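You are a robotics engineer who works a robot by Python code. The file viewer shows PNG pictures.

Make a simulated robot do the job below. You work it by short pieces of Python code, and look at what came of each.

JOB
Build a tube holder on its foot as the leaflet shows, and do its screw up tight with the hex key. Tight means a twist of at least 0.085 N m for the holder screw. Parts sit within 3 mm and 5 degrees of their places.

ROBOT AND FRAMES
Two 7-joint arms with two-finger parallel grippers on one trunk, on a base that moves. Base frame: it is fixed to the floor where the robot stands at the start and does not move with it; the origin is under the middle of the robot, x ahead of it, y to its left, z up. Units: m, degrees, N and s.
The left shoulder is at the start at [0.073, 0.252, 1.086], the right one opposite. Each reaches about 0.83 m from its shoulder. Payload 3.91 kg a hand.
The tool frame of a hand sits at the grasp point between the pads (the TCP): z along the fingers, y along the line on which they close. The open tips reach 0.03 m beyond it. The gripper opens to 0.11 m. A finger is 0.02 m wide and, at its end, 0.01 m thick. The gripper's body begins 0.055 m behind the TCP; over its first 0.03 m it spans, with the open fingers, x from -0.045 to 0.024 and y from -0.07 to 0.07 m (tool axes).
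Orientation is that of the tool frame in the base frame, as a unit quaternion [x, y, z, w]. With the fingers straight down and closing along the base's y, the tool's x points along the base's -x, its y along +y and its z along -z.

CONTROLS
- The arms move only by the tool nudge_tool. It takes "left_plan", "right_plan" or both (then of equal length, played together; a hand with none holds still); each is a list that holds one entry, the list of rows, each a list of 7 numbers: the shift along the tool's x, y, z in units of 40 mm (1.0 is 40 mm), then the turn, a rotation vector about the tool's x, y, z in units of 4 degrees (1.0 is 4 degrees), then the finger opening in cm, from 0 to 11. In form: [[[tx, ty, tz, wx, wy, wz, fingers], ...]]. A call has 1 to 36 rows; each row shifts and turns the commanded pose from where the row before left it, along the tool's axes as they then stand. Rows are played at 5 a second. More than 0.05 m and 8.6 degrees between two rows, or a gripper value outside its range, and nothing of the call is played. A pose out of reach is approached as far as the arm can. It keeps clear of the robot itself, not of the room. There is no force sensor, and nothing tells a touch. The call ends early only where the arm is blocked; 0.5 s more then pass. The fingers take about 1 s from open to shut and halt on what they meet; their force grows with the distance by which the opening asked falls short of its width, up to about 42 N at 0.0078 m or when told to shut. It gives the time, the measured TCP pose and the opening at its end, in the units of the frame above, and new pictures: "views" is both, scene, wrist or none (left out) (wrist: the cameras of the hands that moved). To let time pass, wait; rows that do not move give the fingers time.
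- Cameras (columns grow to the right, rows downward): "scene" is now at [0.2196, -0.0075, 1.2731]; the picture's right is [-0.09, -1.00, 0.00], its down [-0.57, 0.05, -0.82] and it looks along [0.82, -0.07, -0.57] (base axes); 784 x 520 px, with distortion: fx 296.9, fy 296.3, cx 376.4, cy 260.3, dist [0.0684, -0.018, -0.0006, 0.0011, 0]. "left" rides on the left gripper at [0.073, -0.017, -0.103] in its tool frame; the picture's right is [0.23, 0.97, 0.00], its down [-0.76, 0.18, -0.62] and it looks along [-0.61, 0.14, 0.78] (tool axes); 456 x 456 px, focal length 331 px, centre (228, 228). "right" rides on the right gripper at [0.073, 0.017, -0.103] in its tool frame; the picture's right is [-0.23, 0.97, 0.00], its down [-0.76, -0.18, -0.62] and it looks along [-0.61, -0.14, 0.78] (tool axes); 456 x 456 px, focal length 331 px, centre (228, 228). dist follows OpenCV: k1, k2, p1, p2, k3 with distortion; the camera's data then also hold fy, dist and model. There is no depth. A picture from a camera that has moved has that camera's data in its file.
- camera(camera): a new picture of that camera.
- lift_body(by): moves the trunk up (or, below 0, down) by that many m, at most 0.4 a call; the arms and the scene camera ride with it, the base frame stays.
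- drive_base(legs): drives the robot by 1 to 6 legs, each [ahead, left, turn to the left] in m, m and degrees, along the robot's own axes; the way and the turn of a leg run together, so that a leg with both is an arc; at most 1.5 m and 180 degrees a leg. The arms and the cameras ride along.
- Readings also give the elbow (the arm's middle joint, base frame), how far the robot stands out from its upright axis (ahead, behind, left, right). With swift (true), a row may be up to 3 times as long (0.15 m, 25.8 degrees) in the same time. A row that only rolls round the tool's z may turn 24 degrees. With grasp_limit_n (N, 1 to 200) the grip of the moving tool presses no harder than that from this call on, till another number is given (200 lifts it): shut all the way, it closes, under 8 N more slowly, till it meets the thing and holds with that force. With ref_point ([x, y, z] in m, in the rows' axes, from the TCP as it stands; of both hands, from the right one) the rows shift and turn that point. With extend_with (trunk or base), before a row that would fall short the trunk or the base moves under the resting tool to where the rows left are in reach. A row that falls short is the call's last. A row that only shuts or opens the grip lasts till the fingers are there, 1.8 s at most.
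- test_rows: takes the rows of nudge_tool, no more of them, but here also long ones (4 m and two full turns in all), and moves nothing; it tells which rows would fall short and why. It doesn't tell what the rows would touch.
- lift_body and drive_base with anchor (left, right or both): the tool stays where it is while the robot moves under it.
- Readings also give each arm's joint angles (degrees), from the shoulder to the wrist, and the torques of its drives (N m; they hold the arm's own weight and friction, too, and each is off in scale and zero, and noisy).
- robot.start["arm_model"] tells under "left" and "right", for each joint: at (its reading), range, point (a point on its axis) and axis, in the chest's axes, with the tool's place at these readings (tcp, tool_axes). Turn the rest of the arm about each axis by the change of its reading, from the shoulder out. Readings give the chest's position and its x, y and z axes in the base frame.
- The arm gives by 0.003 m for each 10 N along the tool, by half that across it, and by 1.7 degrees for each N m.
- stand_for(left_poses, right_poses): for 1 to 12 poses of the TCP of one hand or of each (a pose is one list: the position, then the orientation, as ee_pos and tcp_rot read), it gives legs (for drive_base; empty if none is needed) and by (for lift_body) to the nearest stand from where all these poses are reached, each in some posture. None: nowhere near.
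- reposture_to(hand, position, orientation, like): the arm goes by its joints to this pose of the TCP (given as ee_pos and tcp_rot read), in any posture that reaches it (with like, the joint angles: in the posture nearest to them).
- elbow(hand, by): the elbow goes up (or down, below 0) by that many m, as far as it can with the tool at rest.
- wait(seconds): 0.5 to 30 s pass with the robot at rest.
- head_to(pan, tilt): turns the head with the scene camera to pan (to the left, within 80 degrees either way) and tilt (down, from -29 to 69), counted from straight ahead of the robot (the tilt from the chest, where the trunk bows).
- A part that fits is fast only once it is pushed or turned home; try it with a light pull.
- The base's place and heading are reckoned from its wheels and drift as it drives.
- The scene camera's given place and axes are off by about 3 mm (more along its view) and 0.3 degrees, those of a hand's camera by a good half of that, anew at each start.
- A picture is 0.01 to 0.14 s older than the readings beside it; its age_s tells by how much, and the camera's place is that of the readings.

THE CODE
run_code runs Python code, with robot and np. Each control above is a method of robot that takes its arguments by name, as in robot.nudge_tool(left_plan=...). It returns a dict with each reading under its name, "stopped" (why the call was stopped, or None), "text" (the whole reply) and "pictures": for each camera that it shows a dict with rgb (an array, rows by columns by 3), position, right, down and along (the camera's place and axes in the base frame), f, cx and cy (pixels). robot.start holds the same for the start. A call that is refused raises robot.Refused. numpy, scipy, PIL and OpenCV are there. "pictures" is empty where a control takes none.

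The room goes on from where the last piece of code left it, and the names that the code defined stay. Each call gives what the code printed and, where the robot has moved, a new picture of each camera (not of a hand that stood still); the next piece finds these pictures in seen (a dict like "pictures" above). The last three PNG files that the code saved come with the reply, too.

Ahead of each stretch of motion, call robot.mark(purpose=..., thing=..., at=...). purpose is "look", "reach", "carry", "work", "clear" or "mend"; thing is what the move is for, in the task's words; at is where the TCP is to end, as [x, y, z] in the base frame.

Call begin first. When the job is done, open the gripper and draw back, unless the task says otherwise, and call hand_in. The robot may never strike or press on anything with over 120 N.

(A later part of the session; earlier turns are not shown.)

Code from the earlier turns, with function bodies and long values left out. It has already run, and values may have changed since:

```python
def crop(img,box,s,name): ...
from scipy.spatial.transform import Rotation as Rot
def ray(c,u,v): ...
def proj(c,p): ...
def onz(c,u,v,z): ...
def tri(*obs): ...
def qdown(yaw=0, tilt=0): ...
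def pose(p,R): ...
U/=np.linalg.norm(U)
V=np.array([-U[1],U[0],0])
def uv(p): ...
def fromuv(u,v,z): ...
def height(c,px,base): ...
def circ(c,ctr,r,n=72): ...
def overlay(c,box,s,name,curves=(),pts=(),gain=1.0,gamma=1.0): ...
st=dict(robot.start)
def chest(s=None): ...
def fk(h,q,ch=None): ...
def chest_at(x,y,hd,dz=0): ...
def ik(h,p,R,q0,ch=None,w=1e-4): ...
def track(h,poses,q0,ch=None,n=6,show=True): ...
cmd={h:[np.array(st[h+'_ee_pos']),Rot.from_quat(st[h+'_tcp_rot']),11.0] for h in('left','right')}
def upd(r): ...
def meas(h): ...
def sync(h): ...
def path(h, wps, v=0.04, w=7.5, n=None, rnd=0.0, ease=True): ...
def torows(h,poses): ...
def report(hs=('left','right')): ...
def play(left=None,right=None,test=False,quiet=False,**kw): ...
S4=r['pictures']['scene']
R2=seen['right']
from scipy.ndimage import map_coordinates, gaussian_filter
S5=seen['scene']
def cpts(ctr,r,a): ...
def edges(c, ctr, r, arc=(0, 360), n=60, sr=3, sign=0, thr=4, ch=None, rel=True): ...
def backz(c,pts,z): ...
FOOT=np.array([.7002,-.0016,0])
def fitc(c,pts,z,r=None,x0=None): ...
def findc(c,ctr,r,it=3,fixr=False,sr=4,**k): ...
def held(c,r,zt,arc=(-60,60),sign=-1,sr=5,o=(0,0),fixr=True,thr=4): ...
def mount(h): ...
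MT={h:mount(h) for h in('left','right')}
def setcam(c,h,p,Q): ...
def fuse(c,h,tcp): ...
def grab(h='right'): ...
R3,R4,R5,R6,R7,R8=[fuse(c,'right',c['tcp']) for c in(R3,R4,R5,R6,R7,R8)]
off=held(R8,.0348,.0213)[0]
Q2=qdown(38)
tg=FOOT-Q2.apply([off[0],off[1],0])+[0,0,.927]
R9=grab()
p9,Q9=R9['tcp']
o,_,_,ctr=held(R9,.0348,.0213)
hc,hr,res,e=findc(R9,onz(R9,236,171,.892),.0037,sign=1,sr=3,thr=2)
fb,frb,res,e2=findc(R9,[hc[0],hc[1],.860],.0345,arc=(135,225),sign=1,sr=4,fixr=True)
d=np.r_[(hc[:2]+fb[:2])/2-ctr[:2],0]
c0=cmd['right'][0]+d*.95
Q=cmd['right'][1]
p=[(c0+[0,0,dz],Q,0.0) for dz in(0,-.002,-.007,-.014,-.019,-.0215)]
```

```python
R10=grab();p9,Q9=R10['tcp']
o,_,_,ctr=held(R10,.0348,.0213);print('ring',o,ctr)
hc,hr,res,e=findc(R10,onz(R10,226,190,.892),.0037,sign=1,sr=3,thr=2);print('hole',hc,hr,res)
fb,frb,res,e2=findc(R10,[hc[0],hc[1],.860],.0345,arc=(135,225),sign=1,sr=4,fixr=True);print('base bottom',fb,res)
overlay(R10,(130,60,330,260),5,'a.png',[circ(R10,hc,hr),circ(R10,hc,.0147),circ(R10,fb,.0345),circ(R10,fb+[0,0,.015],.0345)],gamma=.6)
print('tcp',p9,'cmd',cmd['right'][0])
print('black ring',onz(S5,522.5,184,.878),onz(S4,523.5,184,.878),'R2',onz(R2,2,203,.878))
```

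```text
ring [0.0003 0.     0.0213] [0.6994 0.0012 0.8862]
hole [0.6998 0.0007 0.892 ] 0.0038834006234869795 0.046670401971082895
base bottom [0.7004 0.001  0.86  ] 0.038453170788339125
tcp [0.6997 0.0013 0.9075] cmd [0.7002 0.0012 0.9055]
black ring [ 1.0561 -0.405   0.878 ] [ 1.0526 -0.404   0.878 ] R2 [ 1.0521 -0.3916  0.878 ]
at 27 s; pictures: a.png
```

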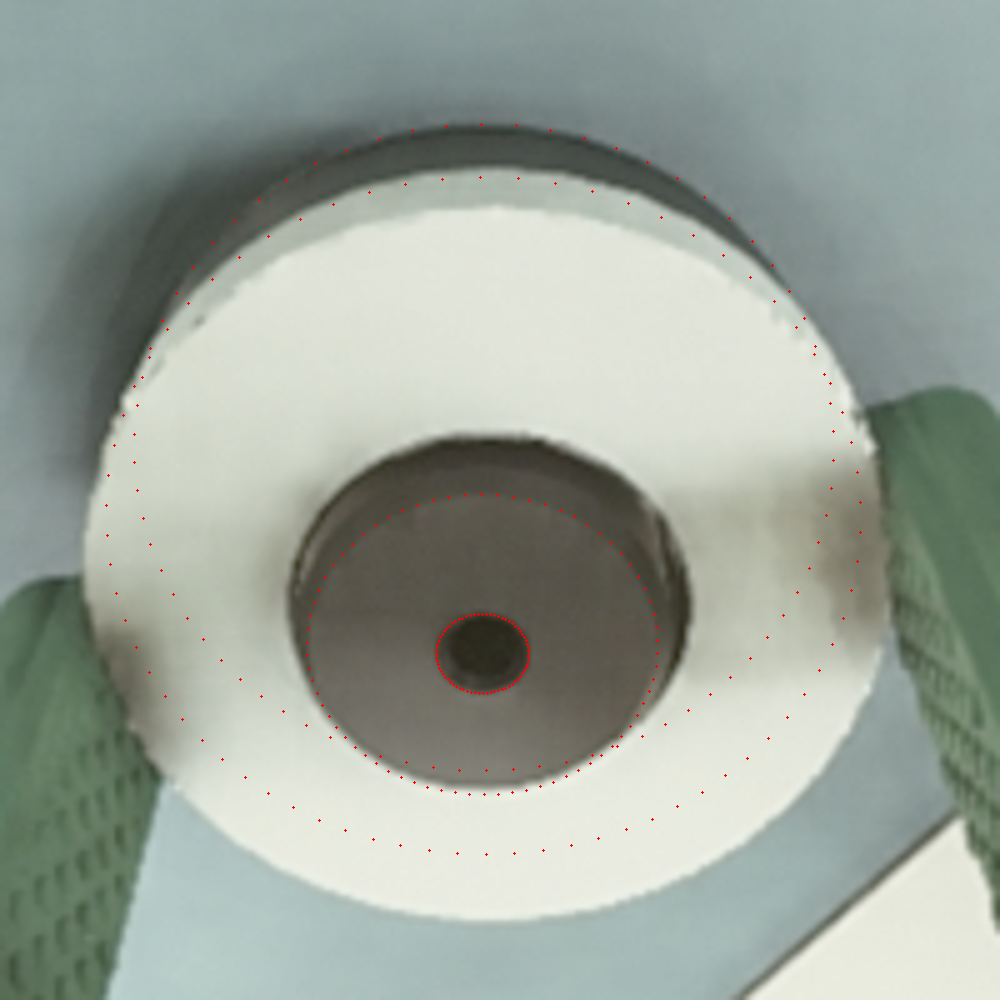

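```python
FOOT[:2]=[.7,.0008]
c0=cmd['right'][0];Q=cmd['right'][1]
robot.mark(purpose="clear",thing="white ring",at=[0.70,0.001,1.0])
r=play(right=[(c0+[0,0,-.002],Q,0.0),(c0+[0,0,-.002],Q,0.0),(c0+[0,0,-.002],Q,8.2)],quiet=True)
print(st['right_gripper_width'],st['right_ee_pos'])
robot.mark(purpose="reach",thing="black ring",at=[0.95,-0.415,1.02])
p=path('right',[(c0+[0,0,.05],Q,8.2),(c0+[.02,-.05,.115],qdown(30),8.2),([.95,-.415,1.02],qdown(-10),8.2)],rnd=.6)
t=play(right=p,test=True)
if 'every row' in t['text'] and st['right_gripper_width']>.078: r=play(right=p)
```

```text
0.0819 [0.7, 0.0015, 0.9042]
16 rows: every row is in reach
right p [ 0.9492 -0.416   1.0195] dp mm [-0.8 -1.  -0.5] dR deg [-0.08  0.35  0.13] w 0.0819 q [135.1, 70.1, -88.4, 82.3, -86.9, 106.1, -142.1] elbow [0.6748, -0.528, 1.1246] v -0.368 tq [16.74, -3.88, 8.19, 1.08, 0.1, -0.22, -0.08]
clock 31.5 base [0.3271, -0.0502, 15.2] out [0.551, 0.306, 0.56, 0.616] chest [0.3802, -0.0337, 1.0983] stopped None
at 32 s; pictures: scene, right
```

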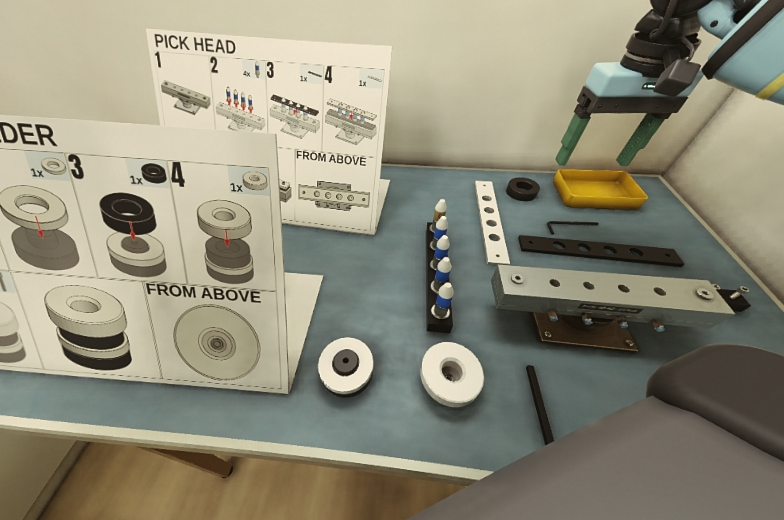

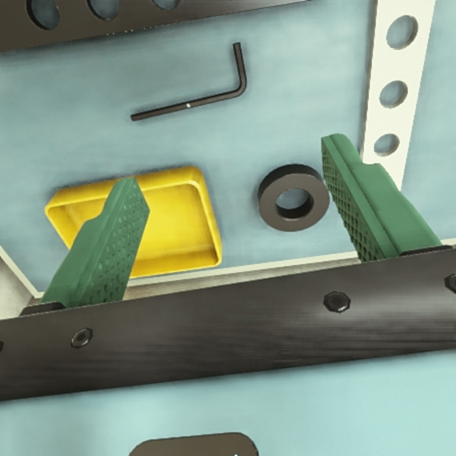

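```python
R11=grab();S8=seen['scene']
bc,br,res,e=findc(R11,onz(R11,294,200.5,.88),.031,arc=(-100,40),sign=1,sr=4);print(bc,br,res)
eb=edges(R11,[bc[0],bc[1],.86],br,arc=(125,235),sign=1,sr=4)
for z in(.876,.878,.88,.882):
    a=fitc(R11,e,z);print(z,a,fitc(R11,eb,.86,a[1],a[0]))
overlay(R11,(240,150,350,245),8,'a.png',[circ(R11,bc,br),circ(R11,[bc[0],bc[1],.86],br)],gamma=.7)
overlay(R11,(120,30,260,130),8,'b.png',gamma=.7)
def barfit(c,A,B,z,f0=.15,f1=.85,hw=.006,n=14):
    # edges of a dark bar lying between world points A and B; gives its two edge lines on the plane z
    im=gaussian_filter(np.asarray(c['rgb'],float).mean(2),.3);A=np.array(A);B=np.array(B);d=(B-A)/np.linalg.norm(B-A);nn=np.array([-d[1],d[0],0])
    s=np.linspace(-hw,hw,121);out=[]
    for f in np.linspace(f0,f1,n):
        Pp=A+f*(B-A);pr=0
        for k in(-.001,0,.001):
            q=proj(c,Pp+k*d+s[:,None]*nn);pr=pr+map_coordinates(im,[q[:,1],q[:,0]],order=3)
        g=np.gradient(pr);i=np.argmin(g[:75]);j=45+np.argmax(g[45:]);out.append((f,s[i],s[j]))
    out=np.array(out);w=np.median(out[:,2]-out[:,1]);mid=(out[:,1]+out[:,2])/2;k=np.polyfit(out[:,0],mid,1)
    return w,A+nn*np.polyval(k,0),B+nn*np.polyval(k,1)
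A,B,C=[onz(R11,*x,.8625) for x in((131.5,118.5),(243,91.5),(236.5,43))]
print(A,B,C,np.linalg.norm(A-B),np.linalg.norm(B-C));print(barfit(R11,A,B,.8625),barfit(R11,B,C,.8625,f0=.35))
```

```text
[ 1.0555 -0.3988  0.88  ] 0.03124095456074498 0.04452799324550227
0.876 (array([ 1.0584, -0.399 ,  0.876 ]), np.float64(0.03175317070732108), 0.045260088988228336) (array([ 1.0579, -0.3989,  0.86  ]), np.float64(0.03175317070732108), 0.04132107256160991)
0.878 (array([ 1.0569, -0.3989,  0.878 ]), np.float64(0.03149706238131256), 0.04489403264839806) (array([ 1.0576, -0.3988,  0.86  ]), np.float64(0.03149706238131256), 0.031218429585977425)
0.88 (array([ 1.0555, -0.3988,  0.88  ]), np.float64(0.031240954526539858), 0.044527992381691514) (array([ 1.0574, -0.3988,  0.86  ]), np.float64(0.031240954526539858), 0.052592203795115075)
0.882 (array([ 1.0541, -0.3987,  0.882 ]), np.float64(0.030984847142588607), 0.04416196825916992) (array([ 1.0571, -0.3988,  0.86  ]), np.float64(0.030984847142588607), 0.07359726635365951)
[ 0.9381 -0.4958  0.8625] [ 0.9536 -0.4062  0.8625] [ 0.9215 -0.3985  0.8625] 0.09086004822363378 0.03299366032710111
(np.float64(0.00545), array([ 0.9376, -0.4957,  0.8625]), array([ 0.9536, -0.4062,  0.8625])) (np.float64(0.005300000000000001), array([ 0.9539, -0.4048,  0.8625]), array([ 0.9214, -0.3989,  0.8625]))
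at 32 s; pictures: a.png, b.png
```

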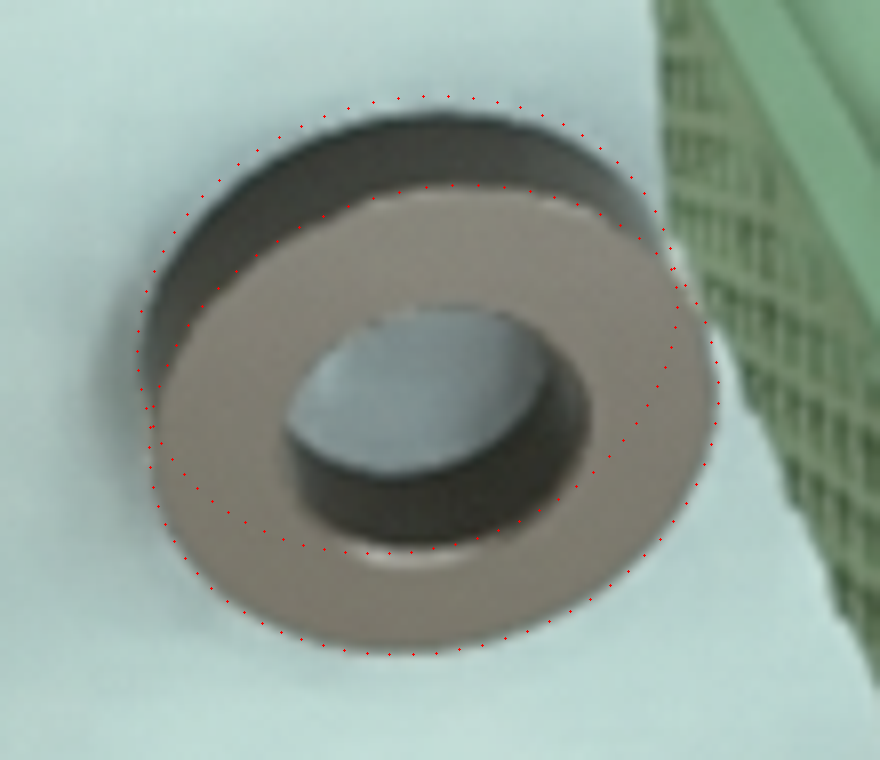

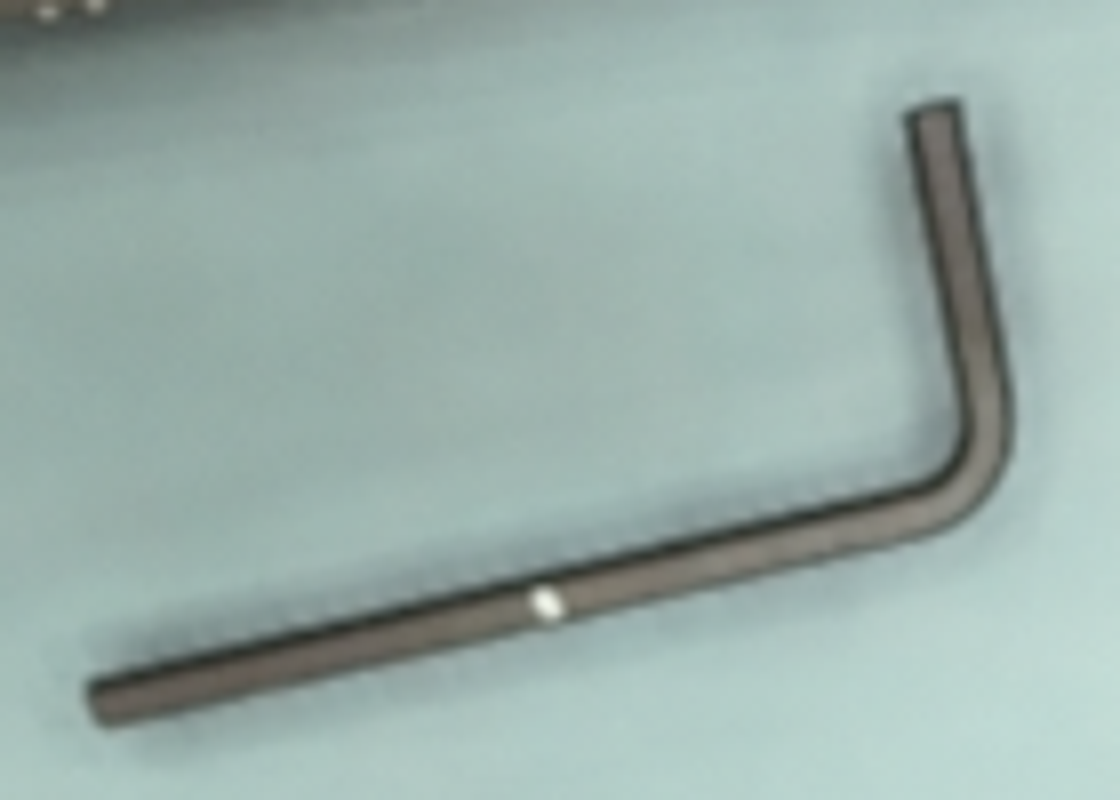

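```python
BR=np.array([1.0576,-.3988,0])
for nm,px,z in(('tray',(222,265),.885),('tray',(199,168),.885),('plate',(359,160),.864)):
    q=onz(R11,*px,z);print(nm,q,qdown(-10).inv().apply(q-BR)[:2])
def pred(h,p):
    q=np.array(st[h+'_joint angles']);ev=[]
    for a,Rr,g in p:
        q,e=ik(h,a,Rr,q,w=1e-3);el=fk(h,q)[2][3];ev.append((el@V,el@U,el[2],e))
    ev=np.array(ev);print(h,'elbow v %.3f..%.3f u %.3f..%.3f z min %.3f err %.4f'%(ev[:,0].min(),ev[:,0].max(),ev[:,1].min(),ev[:,1].max(),ev[:,2].min(),ev[:,3].max()),'q end',np.round(q));return ev
p=path('right',[(BR+[0,0,.96],None,7.9),(BR+[0,0,.92],None,7.9),(BR+[0,0,.8935],None,7.9)],v=.033,rnd=.5)
pred('right',p);t=play(right=p,test=True)
```

```text
tray [ 1.0957 -0.4855  0.885 ] [-0.0525 -0.0787]
tray [ 0.9886 -0.4588  0.885 ] [ 0.0575 -0.0711]
plate [ 1.0448 -0.335   0.864 ] [0.0237 0.0606]
right elbow v -0.359..-0.266 u 0.781..0.830 z min 1.088 err 0.0000 q end [ 121.   51.  -91.   49.  -89.   89. -157.]
8 rows: every row is in reach
at 32 s; pictures: scene
```

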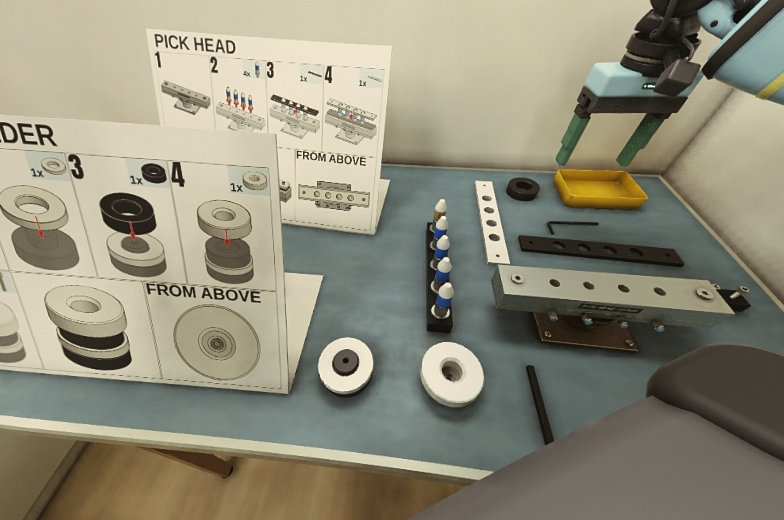

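```python
robot.mark(purpose="reach",thing="black ring",at=[1.0576,-0.3988,0.893])
p+=[(p[-1][0],p[-1][1],7.9),(p[-1][0],p[-1][1],0.0)]
r=play(right=p)
```

```text
right p [ 1.0595 -0.3994  0.8918] dp mm [ 1.9 -0.6 -1.7] dR deg [-0.01 -0.11  0.13] w 0.0614 q [121.5, 50.8, -92.9, 49.1, -88.1, 88.7, -156.8] elbow [0.7498, -0.4436, 1.0896] v -0.269 tq [22.33, -0.26, 6.39, 1.11, 0.22, -0.09, -0.1]
clock 34.5 base [0.3271, -0.0502, 15.2] out [0.66, 0.306, 0.56, 0.592] chest [0.3798, -0.0345, 1.0969] stopped None
at 35 s; pictures: scene, right
```

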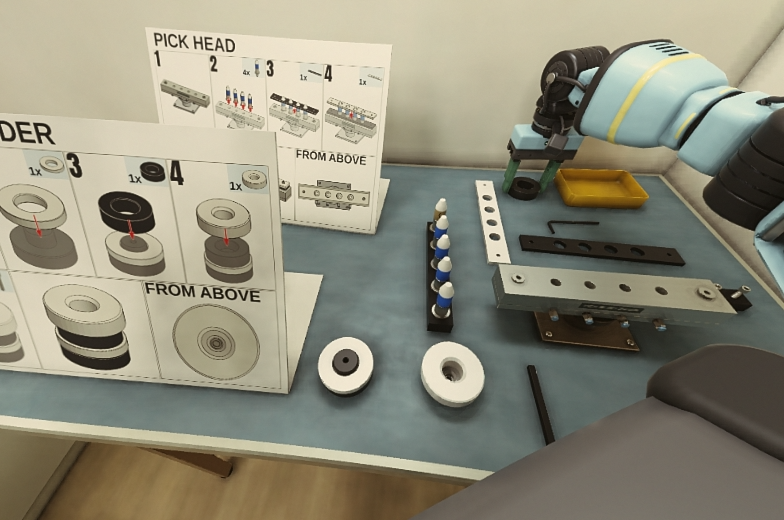

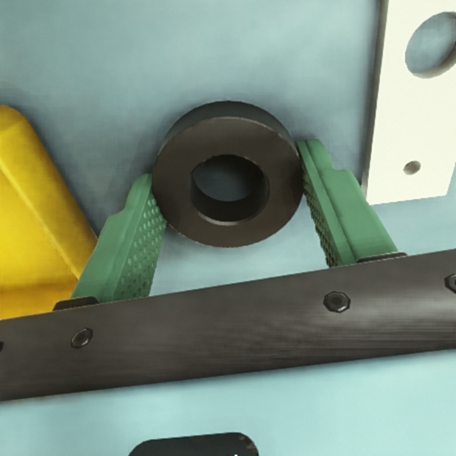

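```python
R12=grab()
a=held(R12,.0316,.015,sign=1,fixr=False);print(a[:3])
for zt in(.013,.015,.017):print(held(R12,.0316,zt,sign=1,fixr=False)[:3])
ob=held(R12,.0316,.032,arc=(130,230),sign=1);print('bottom',ob[:3])
off=(a[0]+ob[0])/2;assert np.abs(off[:2]).max()<.005
Q2=qdown(38);tg=FOOT-Q2.apply([off[0],off[1],0])+[0,0,.930]
robot.mark(purpose="carry",thing="black ring onto the foot",at=[float(tg[0]),float(tg[1]),0.915])
p=path('right',[([1.055,-.395,1.0],None),([.89,-.19,1.015],qdown(16)),(tg+[.005,-.01,.065],Q2),(tg,Q2)],rnd=.7)
p+=[p[-1]]*2
ev=pred('right',p);t=play(right=p,test=True)
if 'every row' in t['text'] and ev[:,0].min()>-.38: r=play(right=p)
```

```text
(array([-0.0004, -0.0001,  0.015 ]), np.float64(0.03107298691027033), 0.06286793134551577)
(array([0.0009, 0.0002, 0.013 ]), np.float64(0.030533676293572107), 0.0604817320112791)
(array([-0.0004, -0.0001,  0.015 ]), np.float64(0.03107298691027033), 0.06286793134551577)
(array([-0.0016, -0.0004,  0.017 ]), np.float64(0.031572268380036766), 0.059191983023475225)
bottom (array([0.0004, 0.0001, 0.032 ]), 0.0316, 0.03887813554493899)
right elbow v -0.300..-0.113 u 0.813..0.839 z min 1.097 err 0.0000 q end [ 128.   24.  -91.  122.  -83.   88. -105.]
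21 rows: every row is in reach
right p [0.6985 0.0014 0.9312] dp mm [-1.5  0.6  1.2] dR deg [ 0.15 -0.07  0.17] w 0.0614 q [130.2, 23.6, -93.1, 122.4, -82.3, 85.8, -104.5] elbow [0.7937, -0.29, 1.1423] v -0.110 tq [19.35, 0.54, 8.38, -0.08, 0.23, -0.13, -0.16]
clock 38.8 base [0.3271, -0.0502, 15.2] out [0.452, 0.306, 0.56, 0.416] chest [0.3797, -0.0345, 1.0973] stopped None
at 39 s; pictures: scene, right
```

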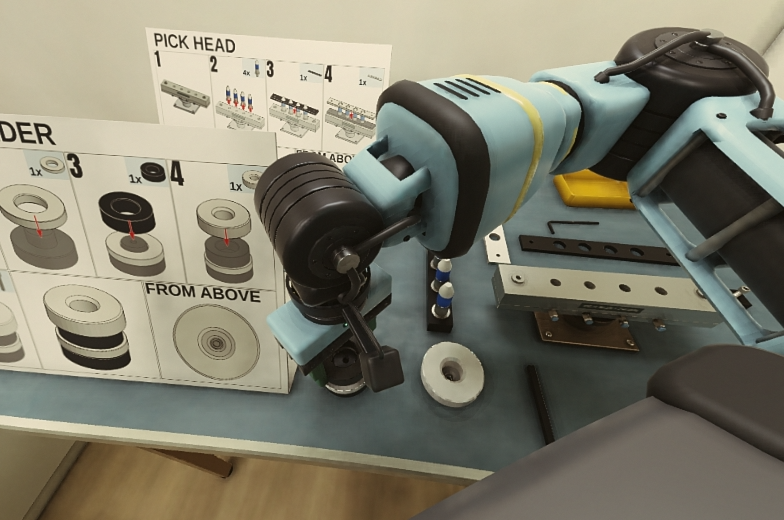

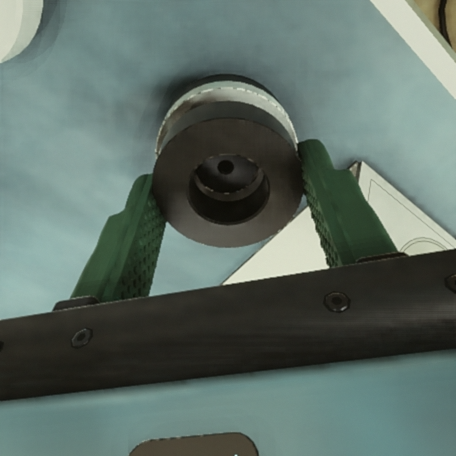

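```python
R13=grab();p9,Q9=R13['tcp']
o,_,_,ctr=held(R13,.0311,.015,sign=1,arc=(-50,50));print('ring',o,ctr)
hc,hr,res,e=findc(R13,onz(R13,226,167,.892),.0037,sign=1,sr=3,thr=2);print('hole',hc,hr,res)
fb,frb,res,e2=findc(R13,[hc[0],hc[1],.860],.0345,arc=(145,215),sign=1,sr=3,fixr=True);print('base bottom',fb,res)
overlay(R13,(130,60,330,260),5,'a.png',[circ(R13,hc,hr),circ(R13,fb,.0345),circ(R13,ctr,.0311),circ(R13,ctr,.0162),circ(R13,ctr-[0,0,.016],.0162)],gamma=.5)
print('tcp',p9,'cmd',cmd['right'][0])
```

```text
ring [-0.0004 -0.0002  0.015 ] [0.6986 0.0011 0.9162]
hole [0.7    0.0007 0.892 ] 0.0038756614197748922 0.047308023122025374
base bottom [0.7003 0.0008 0.86  ] 0.023117812450856173
tcp [0.6981 0.001  0.9312] cmd [0.7    0.0008 0.93  ]
at 39 s; pictures: a.png
```

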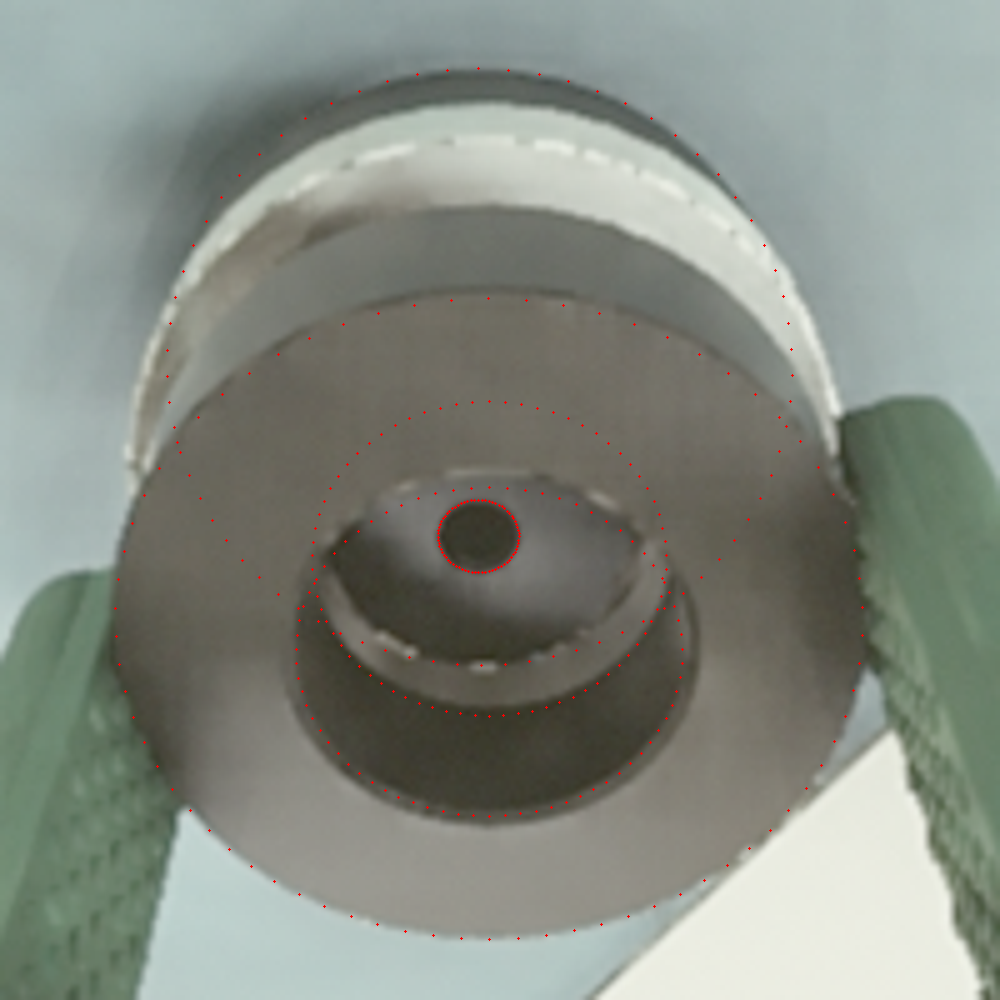

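```python
c0=cmd['right'][0]+[.0012,-.0001,0];Q=cmd['right'][1]
robot.mark(purpose="carry",thing="black ring onto the foot",at=[0.700,0.0007,0.915])
p=[(c0+[0,0,dz],Q,0.0) for dz in(-.002,-.006,-.011,-.015,-.0168)]
r=play(right=p)
```

```text
right p [0.7004 0.0023 0.9217] dp mm [-0.8  1.6  8.5] dR deg [ 0.15 -0.07  0.17] w 0.0614 q [129.0, 23.8, -94.0, 122.2, -84.0, 85.4, -104.9] elbow [0.7939, -0.2921, 1.1306] v -0.112 tq [12.76, -1.66, 1.76, 2.65, 0.46, -0.43, -0.02]
clock 40.1 base [0.3271, -0.0502, 15.2] out [0.452, 0.306, 0.56, 0.418] chest [0.3805, -0.0352, 1.0984] stopped None
at 40 s; pictures: scene, right
```

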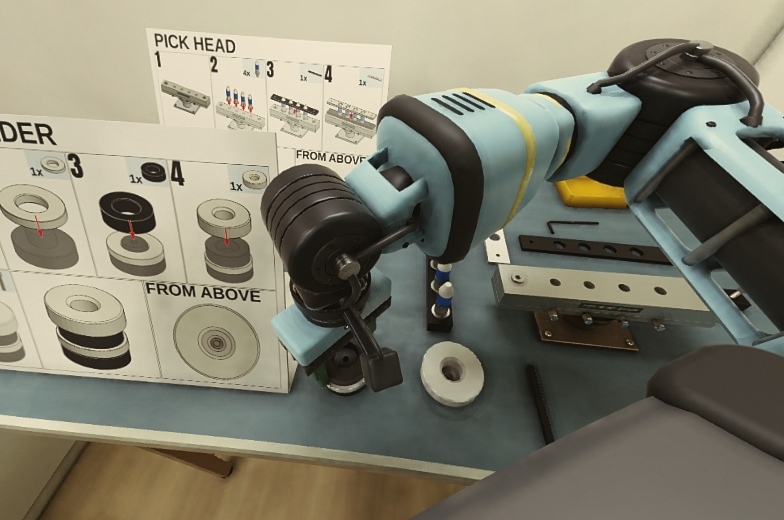

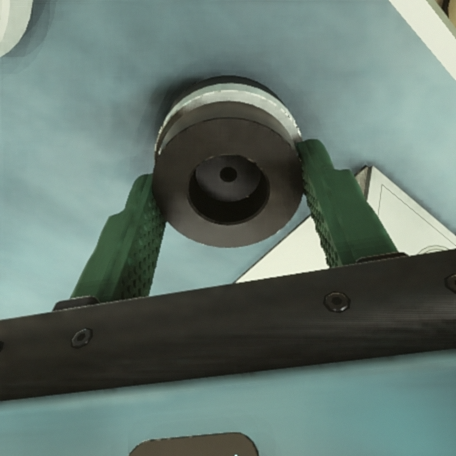

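```python
R14=grab();p9,Q9=R14['tcp']
o,_,_,ctr=held(R14,.0311,.015,sign=1,arc=(-50,50));print('ring',o,ctr)
hc,hr,res,e=findc(R14,onz(R14,228,174,.892),.0037,sign=1,sr=3,thr=1);print('hole',hc,hr,res)
fb,frb,res,e2=findc(R14,[hc[0],hc[1],.860],.0345,arc=(145,215),sign=1,sr=3,fixr=True);print('base bottom',fb,res)
overlay(R14,(140,65,320,255),5.5,'a.png',[circ(R14,hc,hr),circ(R14,fb,.0345),circ(R14,ctr,.0311),circ(R14,hc,.0147)],gamma=.5,gain=1.3)
overlay(R12,(140,65,320,255),5.5,'b.png',gamma=.5,gain=1.3)
overlay(seen['scene'],(300,330,400,410),10,'c.png',gamma=.7)
print('tcp',p9,'cmd',cmd['right'][0])
```

```text
ring [-0.0005 -0.0002  0.015 ] [0.7016 0.001  0.9062]
hole [0.7009 0.0009 0.892 ] 0.003908123320975656 0.041723041153521795
base bottom [0.7013 0.001  0.86  ] 0.04080428011935672
tcp [0.7011 0.0008 0.9212] cmd [0.7012 0.0007 0.9132]
at 40 s; pictures: a.png, b.png, c.png
```

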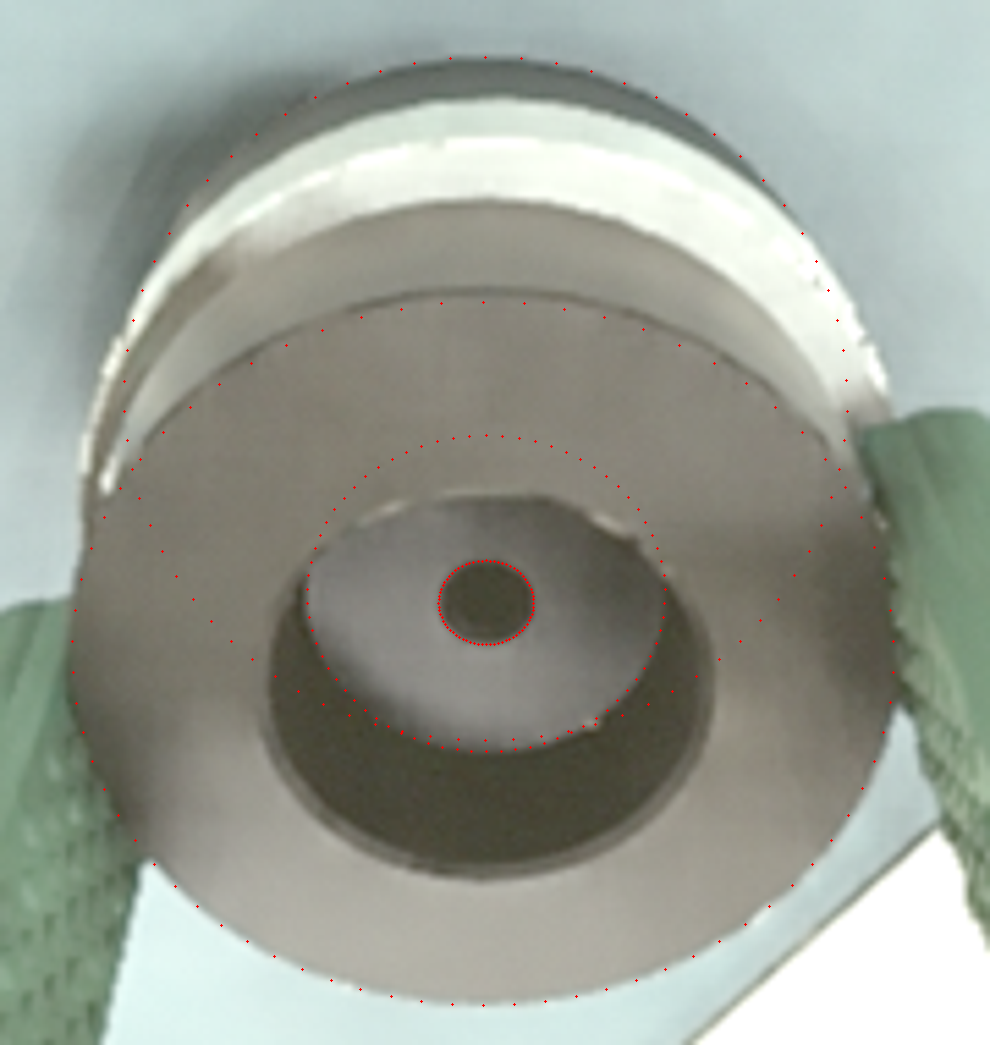

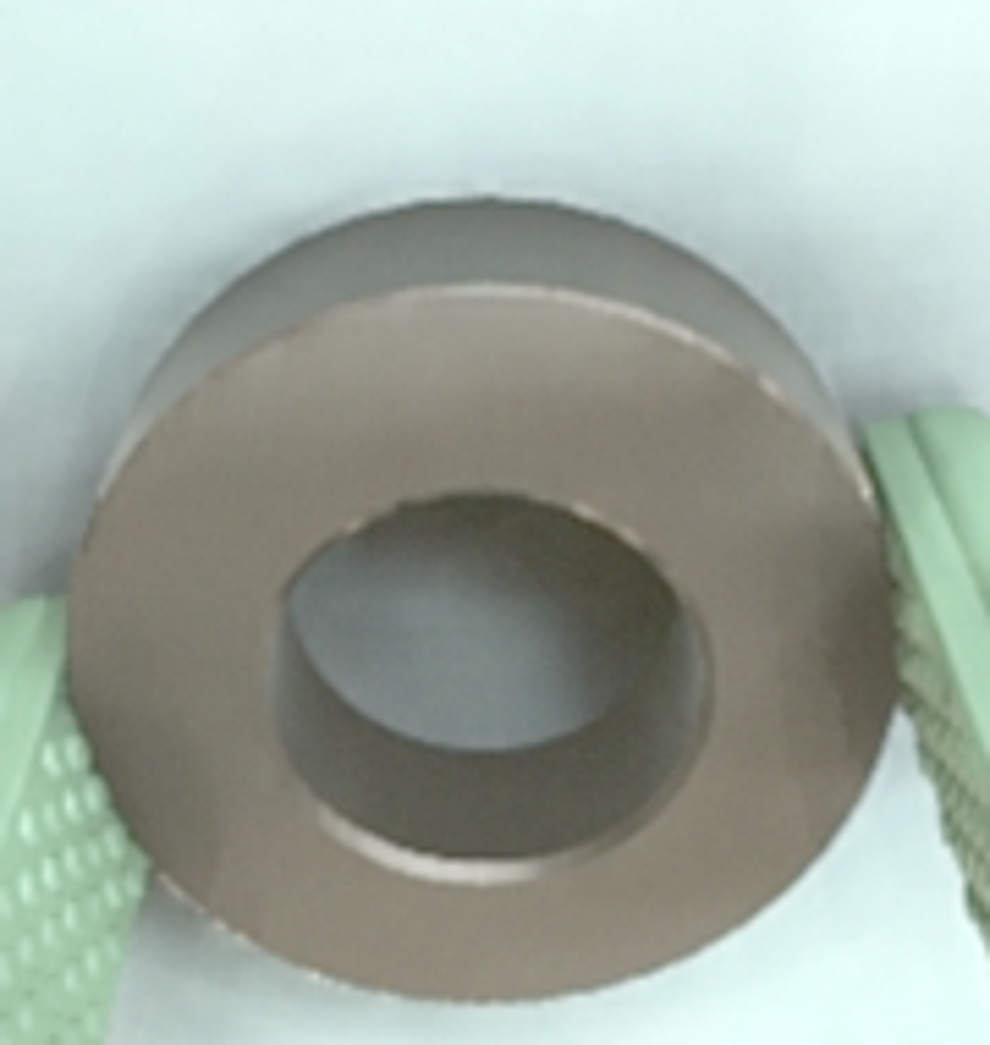

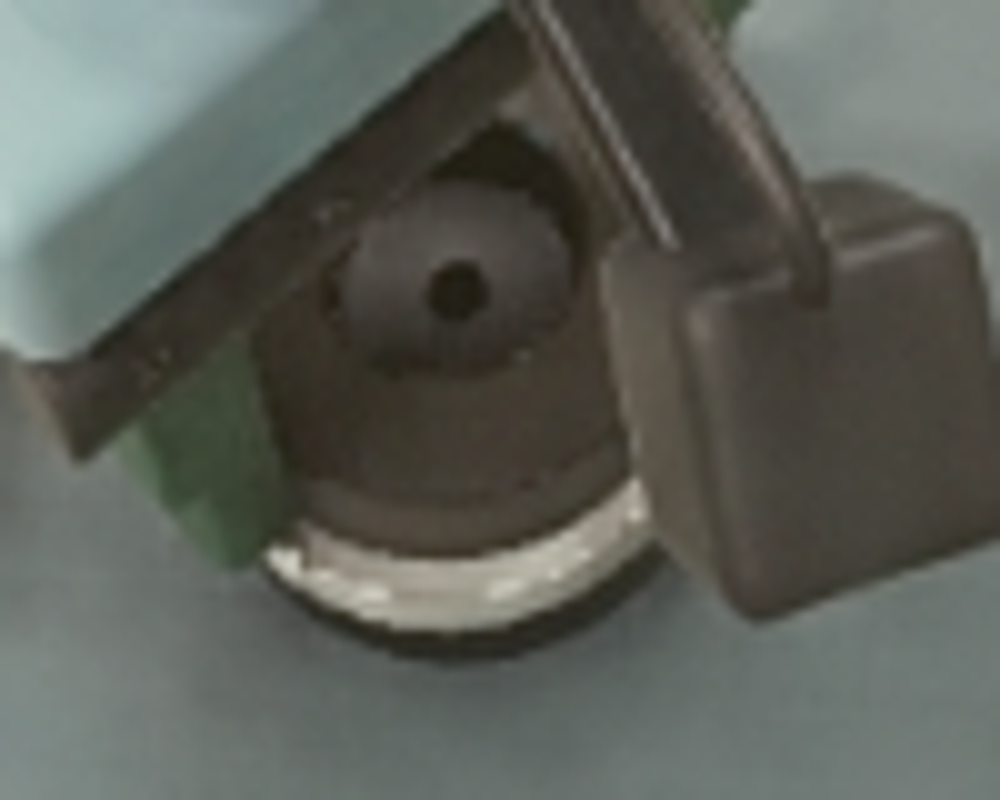

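```python
c0=cmd['right'][0]
robot.mark(purpose="work",thing="black ring pushed home on the boss",at=[0.701,0.001,0.915])
p=[(c0+[0,0,dz],qdown(y),0.0) for dz,y in((0,42),(-.0005,46),(-.001,50),(-.001,46),(-.001,42))]
r=play(right=p)
```

```text
right p [0.7002 0.002  0.9207] dp mm [-1.   1.3  8.5] dR deg [ 0.44 -0.2   0.45] w 0.0614 q [128.4, 23.9, -93.3, 122.4, -84.4, 85.7, -109.1] elbow [0.7958, -0.2921, 1.1293] v -0.112 tq [12.91, -0.41, 2.01, 1.04, 0.17, -0.35, 0.05]
clock 41.4 base [0.3271, -0.0502, 15.2] out [0.451, 0.306, 0.56, 0.418] chest [0.3802, -0.0351, 1.0983] stopped None
at 41 s; pictures: scene, right
```

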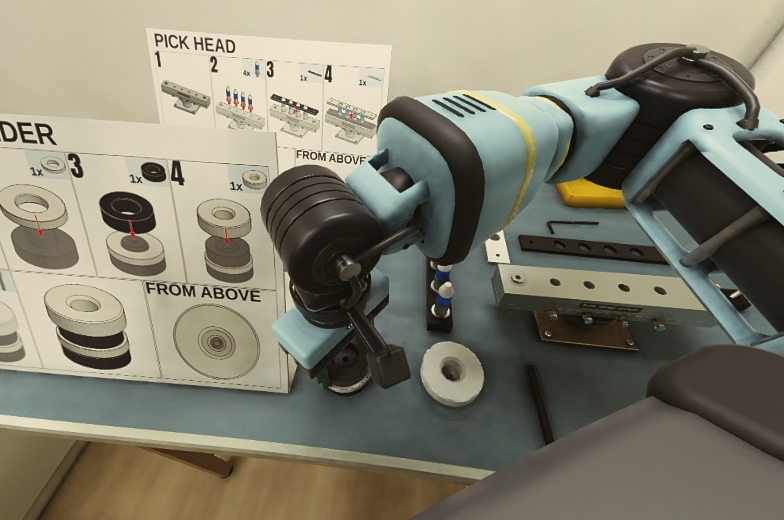

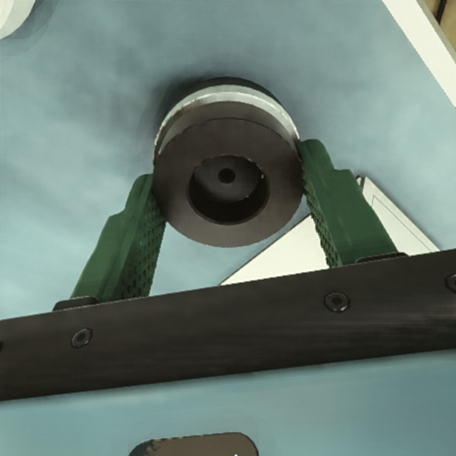

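```python
c0=cmd['right'][0];Q=cmd['right'][1]
p=[(c0+[0,0,dz],Q,0.0) for dz in(-.0017,-.0034,-.0051,-.0068,-.0085)]
r=play(right=p)
R15=grab();p9,Q9=R15['tcp']
```

```text
right p [0.7001 0.002  0.9205] dp mm [-1.1  1.3 16.8] dR deg [ 0.34 -0.24  0.2 ] w 0.0616 q [128.2, 23.9, -93.3, 122.3, -84.6, 85.8, -108.8] elbow [0.7958, -0.2921, 1.1293] v -0.112 tq [5.75, -2.24, -3.84, 1.84, 0.25, -1.01, -0.03]
clock 42.6 base [0.3271, -0.0502, 15.2] out [0.451, 0.307, 0.56, 0.418] chest [0.3791, -0.0354, 1.0976] stopped None
at 43 s; pictures: scene
```

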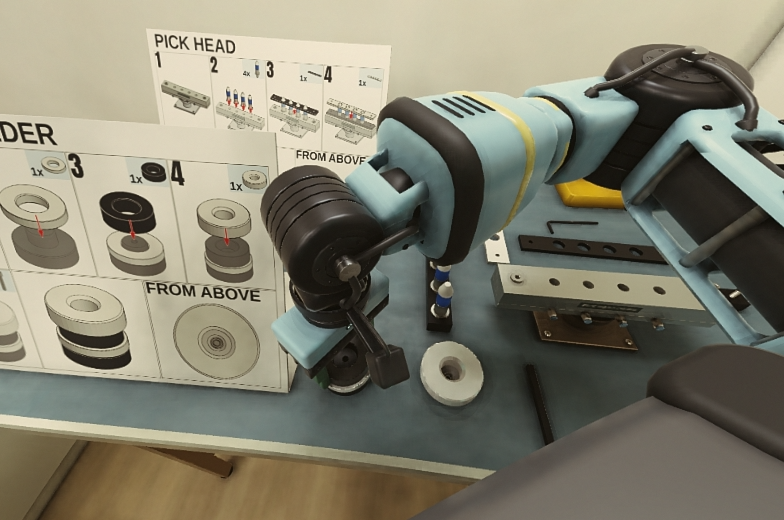

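```python
c0=cmd['right'][0];Q=cmd['right'][1]
r=play(right=[(c0+[0,0,.008],Q,0.0),(c0+[0,0,.0145],Q,0.0)],views='wrist')
def shot(h='right',r=None):
    c=(r or robot.camera(camera=h))['pictures'][h];return fuse(c,h,meas(h))
R15=shot('right',r);p9,Q9=R15['tcp'];print('tcp',p9)
def nearprof(c,ctr,r,z0,z1,arc=12):
    im=np.asarray(c['rgb'],float).mean(2);zs=np.arange(z0,z1,.0002);d=np.array(ctr)-c['position'];a0=np.arctan2(d[1],d[0])+np.pi
    a=a0+np.radians(np.linspace(-arc,arc,15));pr=[]
    for z in zs:
        q=proj(c,cpts([ctr[0],ctr[1],z],r,a));pr.append(map_coordinates(im,[q[:,1],q[:,0]],order=3).mean())
    g=np.gradient(np.array(pr));ag=np.abs(g)
    return [(round(float(zs[i]),4),round(float(g[i]),1)) for i in range(1,len(g)-1) if ag[i]>ag[i-1] and ag[i]>=ag[i+1] and ag[i]>.35]
for nm,c,px in(('R10',R10,(226,190)),('R13',R13,(226,167)),('R14',R14,(228,174)),('R15',R15,(227,177))):
    hc,hr,res,e=findc(c,onz(c,*px,.891),.0037,sign=1,sr=3,thr=1)
    print(nm,hc,'r=.0348',nearprof(c,hc,.0348,.85,.93));print('    r=.0316',nearprof(c,hc,.0316,.85,.93))
overlay(R15,(140,65,320,255),5.5,'a.png',gamma=.5,gain=1.3)
overlay(R5,(285,25,375,115),11,'b.png',gamma=.6,gain=1.2)
```

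```text
right p [0.7006 0.0015 0.9203] dp mm [-0.6  0.8  2.1] dR deg [ 0.44 -0.2   0.09] w 0.0614 q [129.9, 23.8, -94.7, 122.4, -83.7, 84.3, -108.9] elbow [0.7962, -0.2948, 1.1359] v -0.114 tq [17.34, 0.13, 6.16, 1.33, 0.69, -0.12, -0.06]
clock 43.5 base [0.3271, -0.0502, 15.2] out [0.452, 0.306, 0.56, 0.418] chest [0.3802, -0.0331, 1.0973] stopped None
tcp [0.7005 0.0014 0.9202]
R10 [0.7004 0.0009 0.891 ] r=.0348 [(0.854, -0.6), (0.8614, -3.7), (0.8646, 1.0), (0.8712, -0.6), (0.8742, 8.6), (0.8792, 0.6), (0.8838, 6.1), (0.8864, 0.6), (0.9168, -0.4), (0.9188, -0.5), (0.9206, -0.7), (0.924, -12.9), (0.9294, 0.6)]
    r=.0316 [(0.8528, 0.8), (0.86, -0.5), (0.8632, 8.0), (0.866, -0.4), (0.8684, 0.5), (0.8734, 5.9), (0.8762, 0.4), (0.911, -0.4), (0.9138, -0.7), (0.9168, -14.4), (0.9212, 1.2), (0.925, 0.9)]
R13 [0.7005 0.0009 0.891 ] r=.0348 [(0.8522, -0.4), (0.8606, -3.3), (0.8644, 0.6), (0.8696, -0.5), (0.8732, 7.2), (0.8826, 2.2), (0.8862, -1.3), (0.8902, -0.6), (0.893, -0.8), (0.8954, -1.3), (0.9014, -6.3), (0.904, 0.5), (0.919, -1.4), (0.9208, 1.5)]
    r=.0316 [(0.8512, 0.6), (0.8568, -0.5), (0.8606, 6.7), (0.8708, 1.8), (0.8748, -0.5), (0.8792, -0.6), (0.8822, -0.8), (0.885, -1.2), (0.8912, -6.0), (0.894, 0.5), (0.91, -1.3), (0.9122, 1.6)]
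R14 [0.7014 0.0011 0.891 ] r=.0348 [(0.8604, -3.8), (0.8638, 0.7), (0.8698, -0.4), (0.8732, 8.2), (0.8762, -0.7), (0.8828, 5.0), (0.8858, -1.4), (0.8918, -0.7), (0.8946, 0.5), (0.897, -12.3), (0.8994, 1.4), (0.901, 0.4), (0.9136, -3.4), (0.9154, 2.7), (0.917, -0.4)]
    r=.0316 [(0.851, 0.6), (0.8574, -0.4), (0.8612, 7.6), (0.8644, -0.6), (0.8716, 4.7), (0.8746, -1.3), (0.881, -0.6), (0.8842, 0.4), (0.8866, -11.5), (0.8894, 1.4), (0.9048, -3.5), (0.9066, 2.7), (0.9084, -0.4)]
R15 [0.7009 0.0012 0.891 ] r=.0348 [(0.8534, -0.4), (0.8612, -3.5), (0.8648, 0.7), (0.8712, -0.6), (0.8744, 7.9), (0.8772, -0.5), (0.881, -0.4), (0.884, 5.1), (0.8868, -1.3), (0.8912, -0.7), (0.897, -11.2), (0.8994, 1.3), (0.9138, -2.4), (0.9156, 2.4)]
    r=.0316 [(0.852, 0.6), (0.8592, -0.6), (0.8626, 7.4), (0.8654, -0.5), (0.8696, -0.4), (0.873, 4.9), (0.876, -1.5), (0.8808, -0.7), (0.887, -10.8), (0.8896, 1.3), (0.9052, -2.4), (0.907, 2.4)]
at 43 s; pictures: scene, a.png, b.png
```

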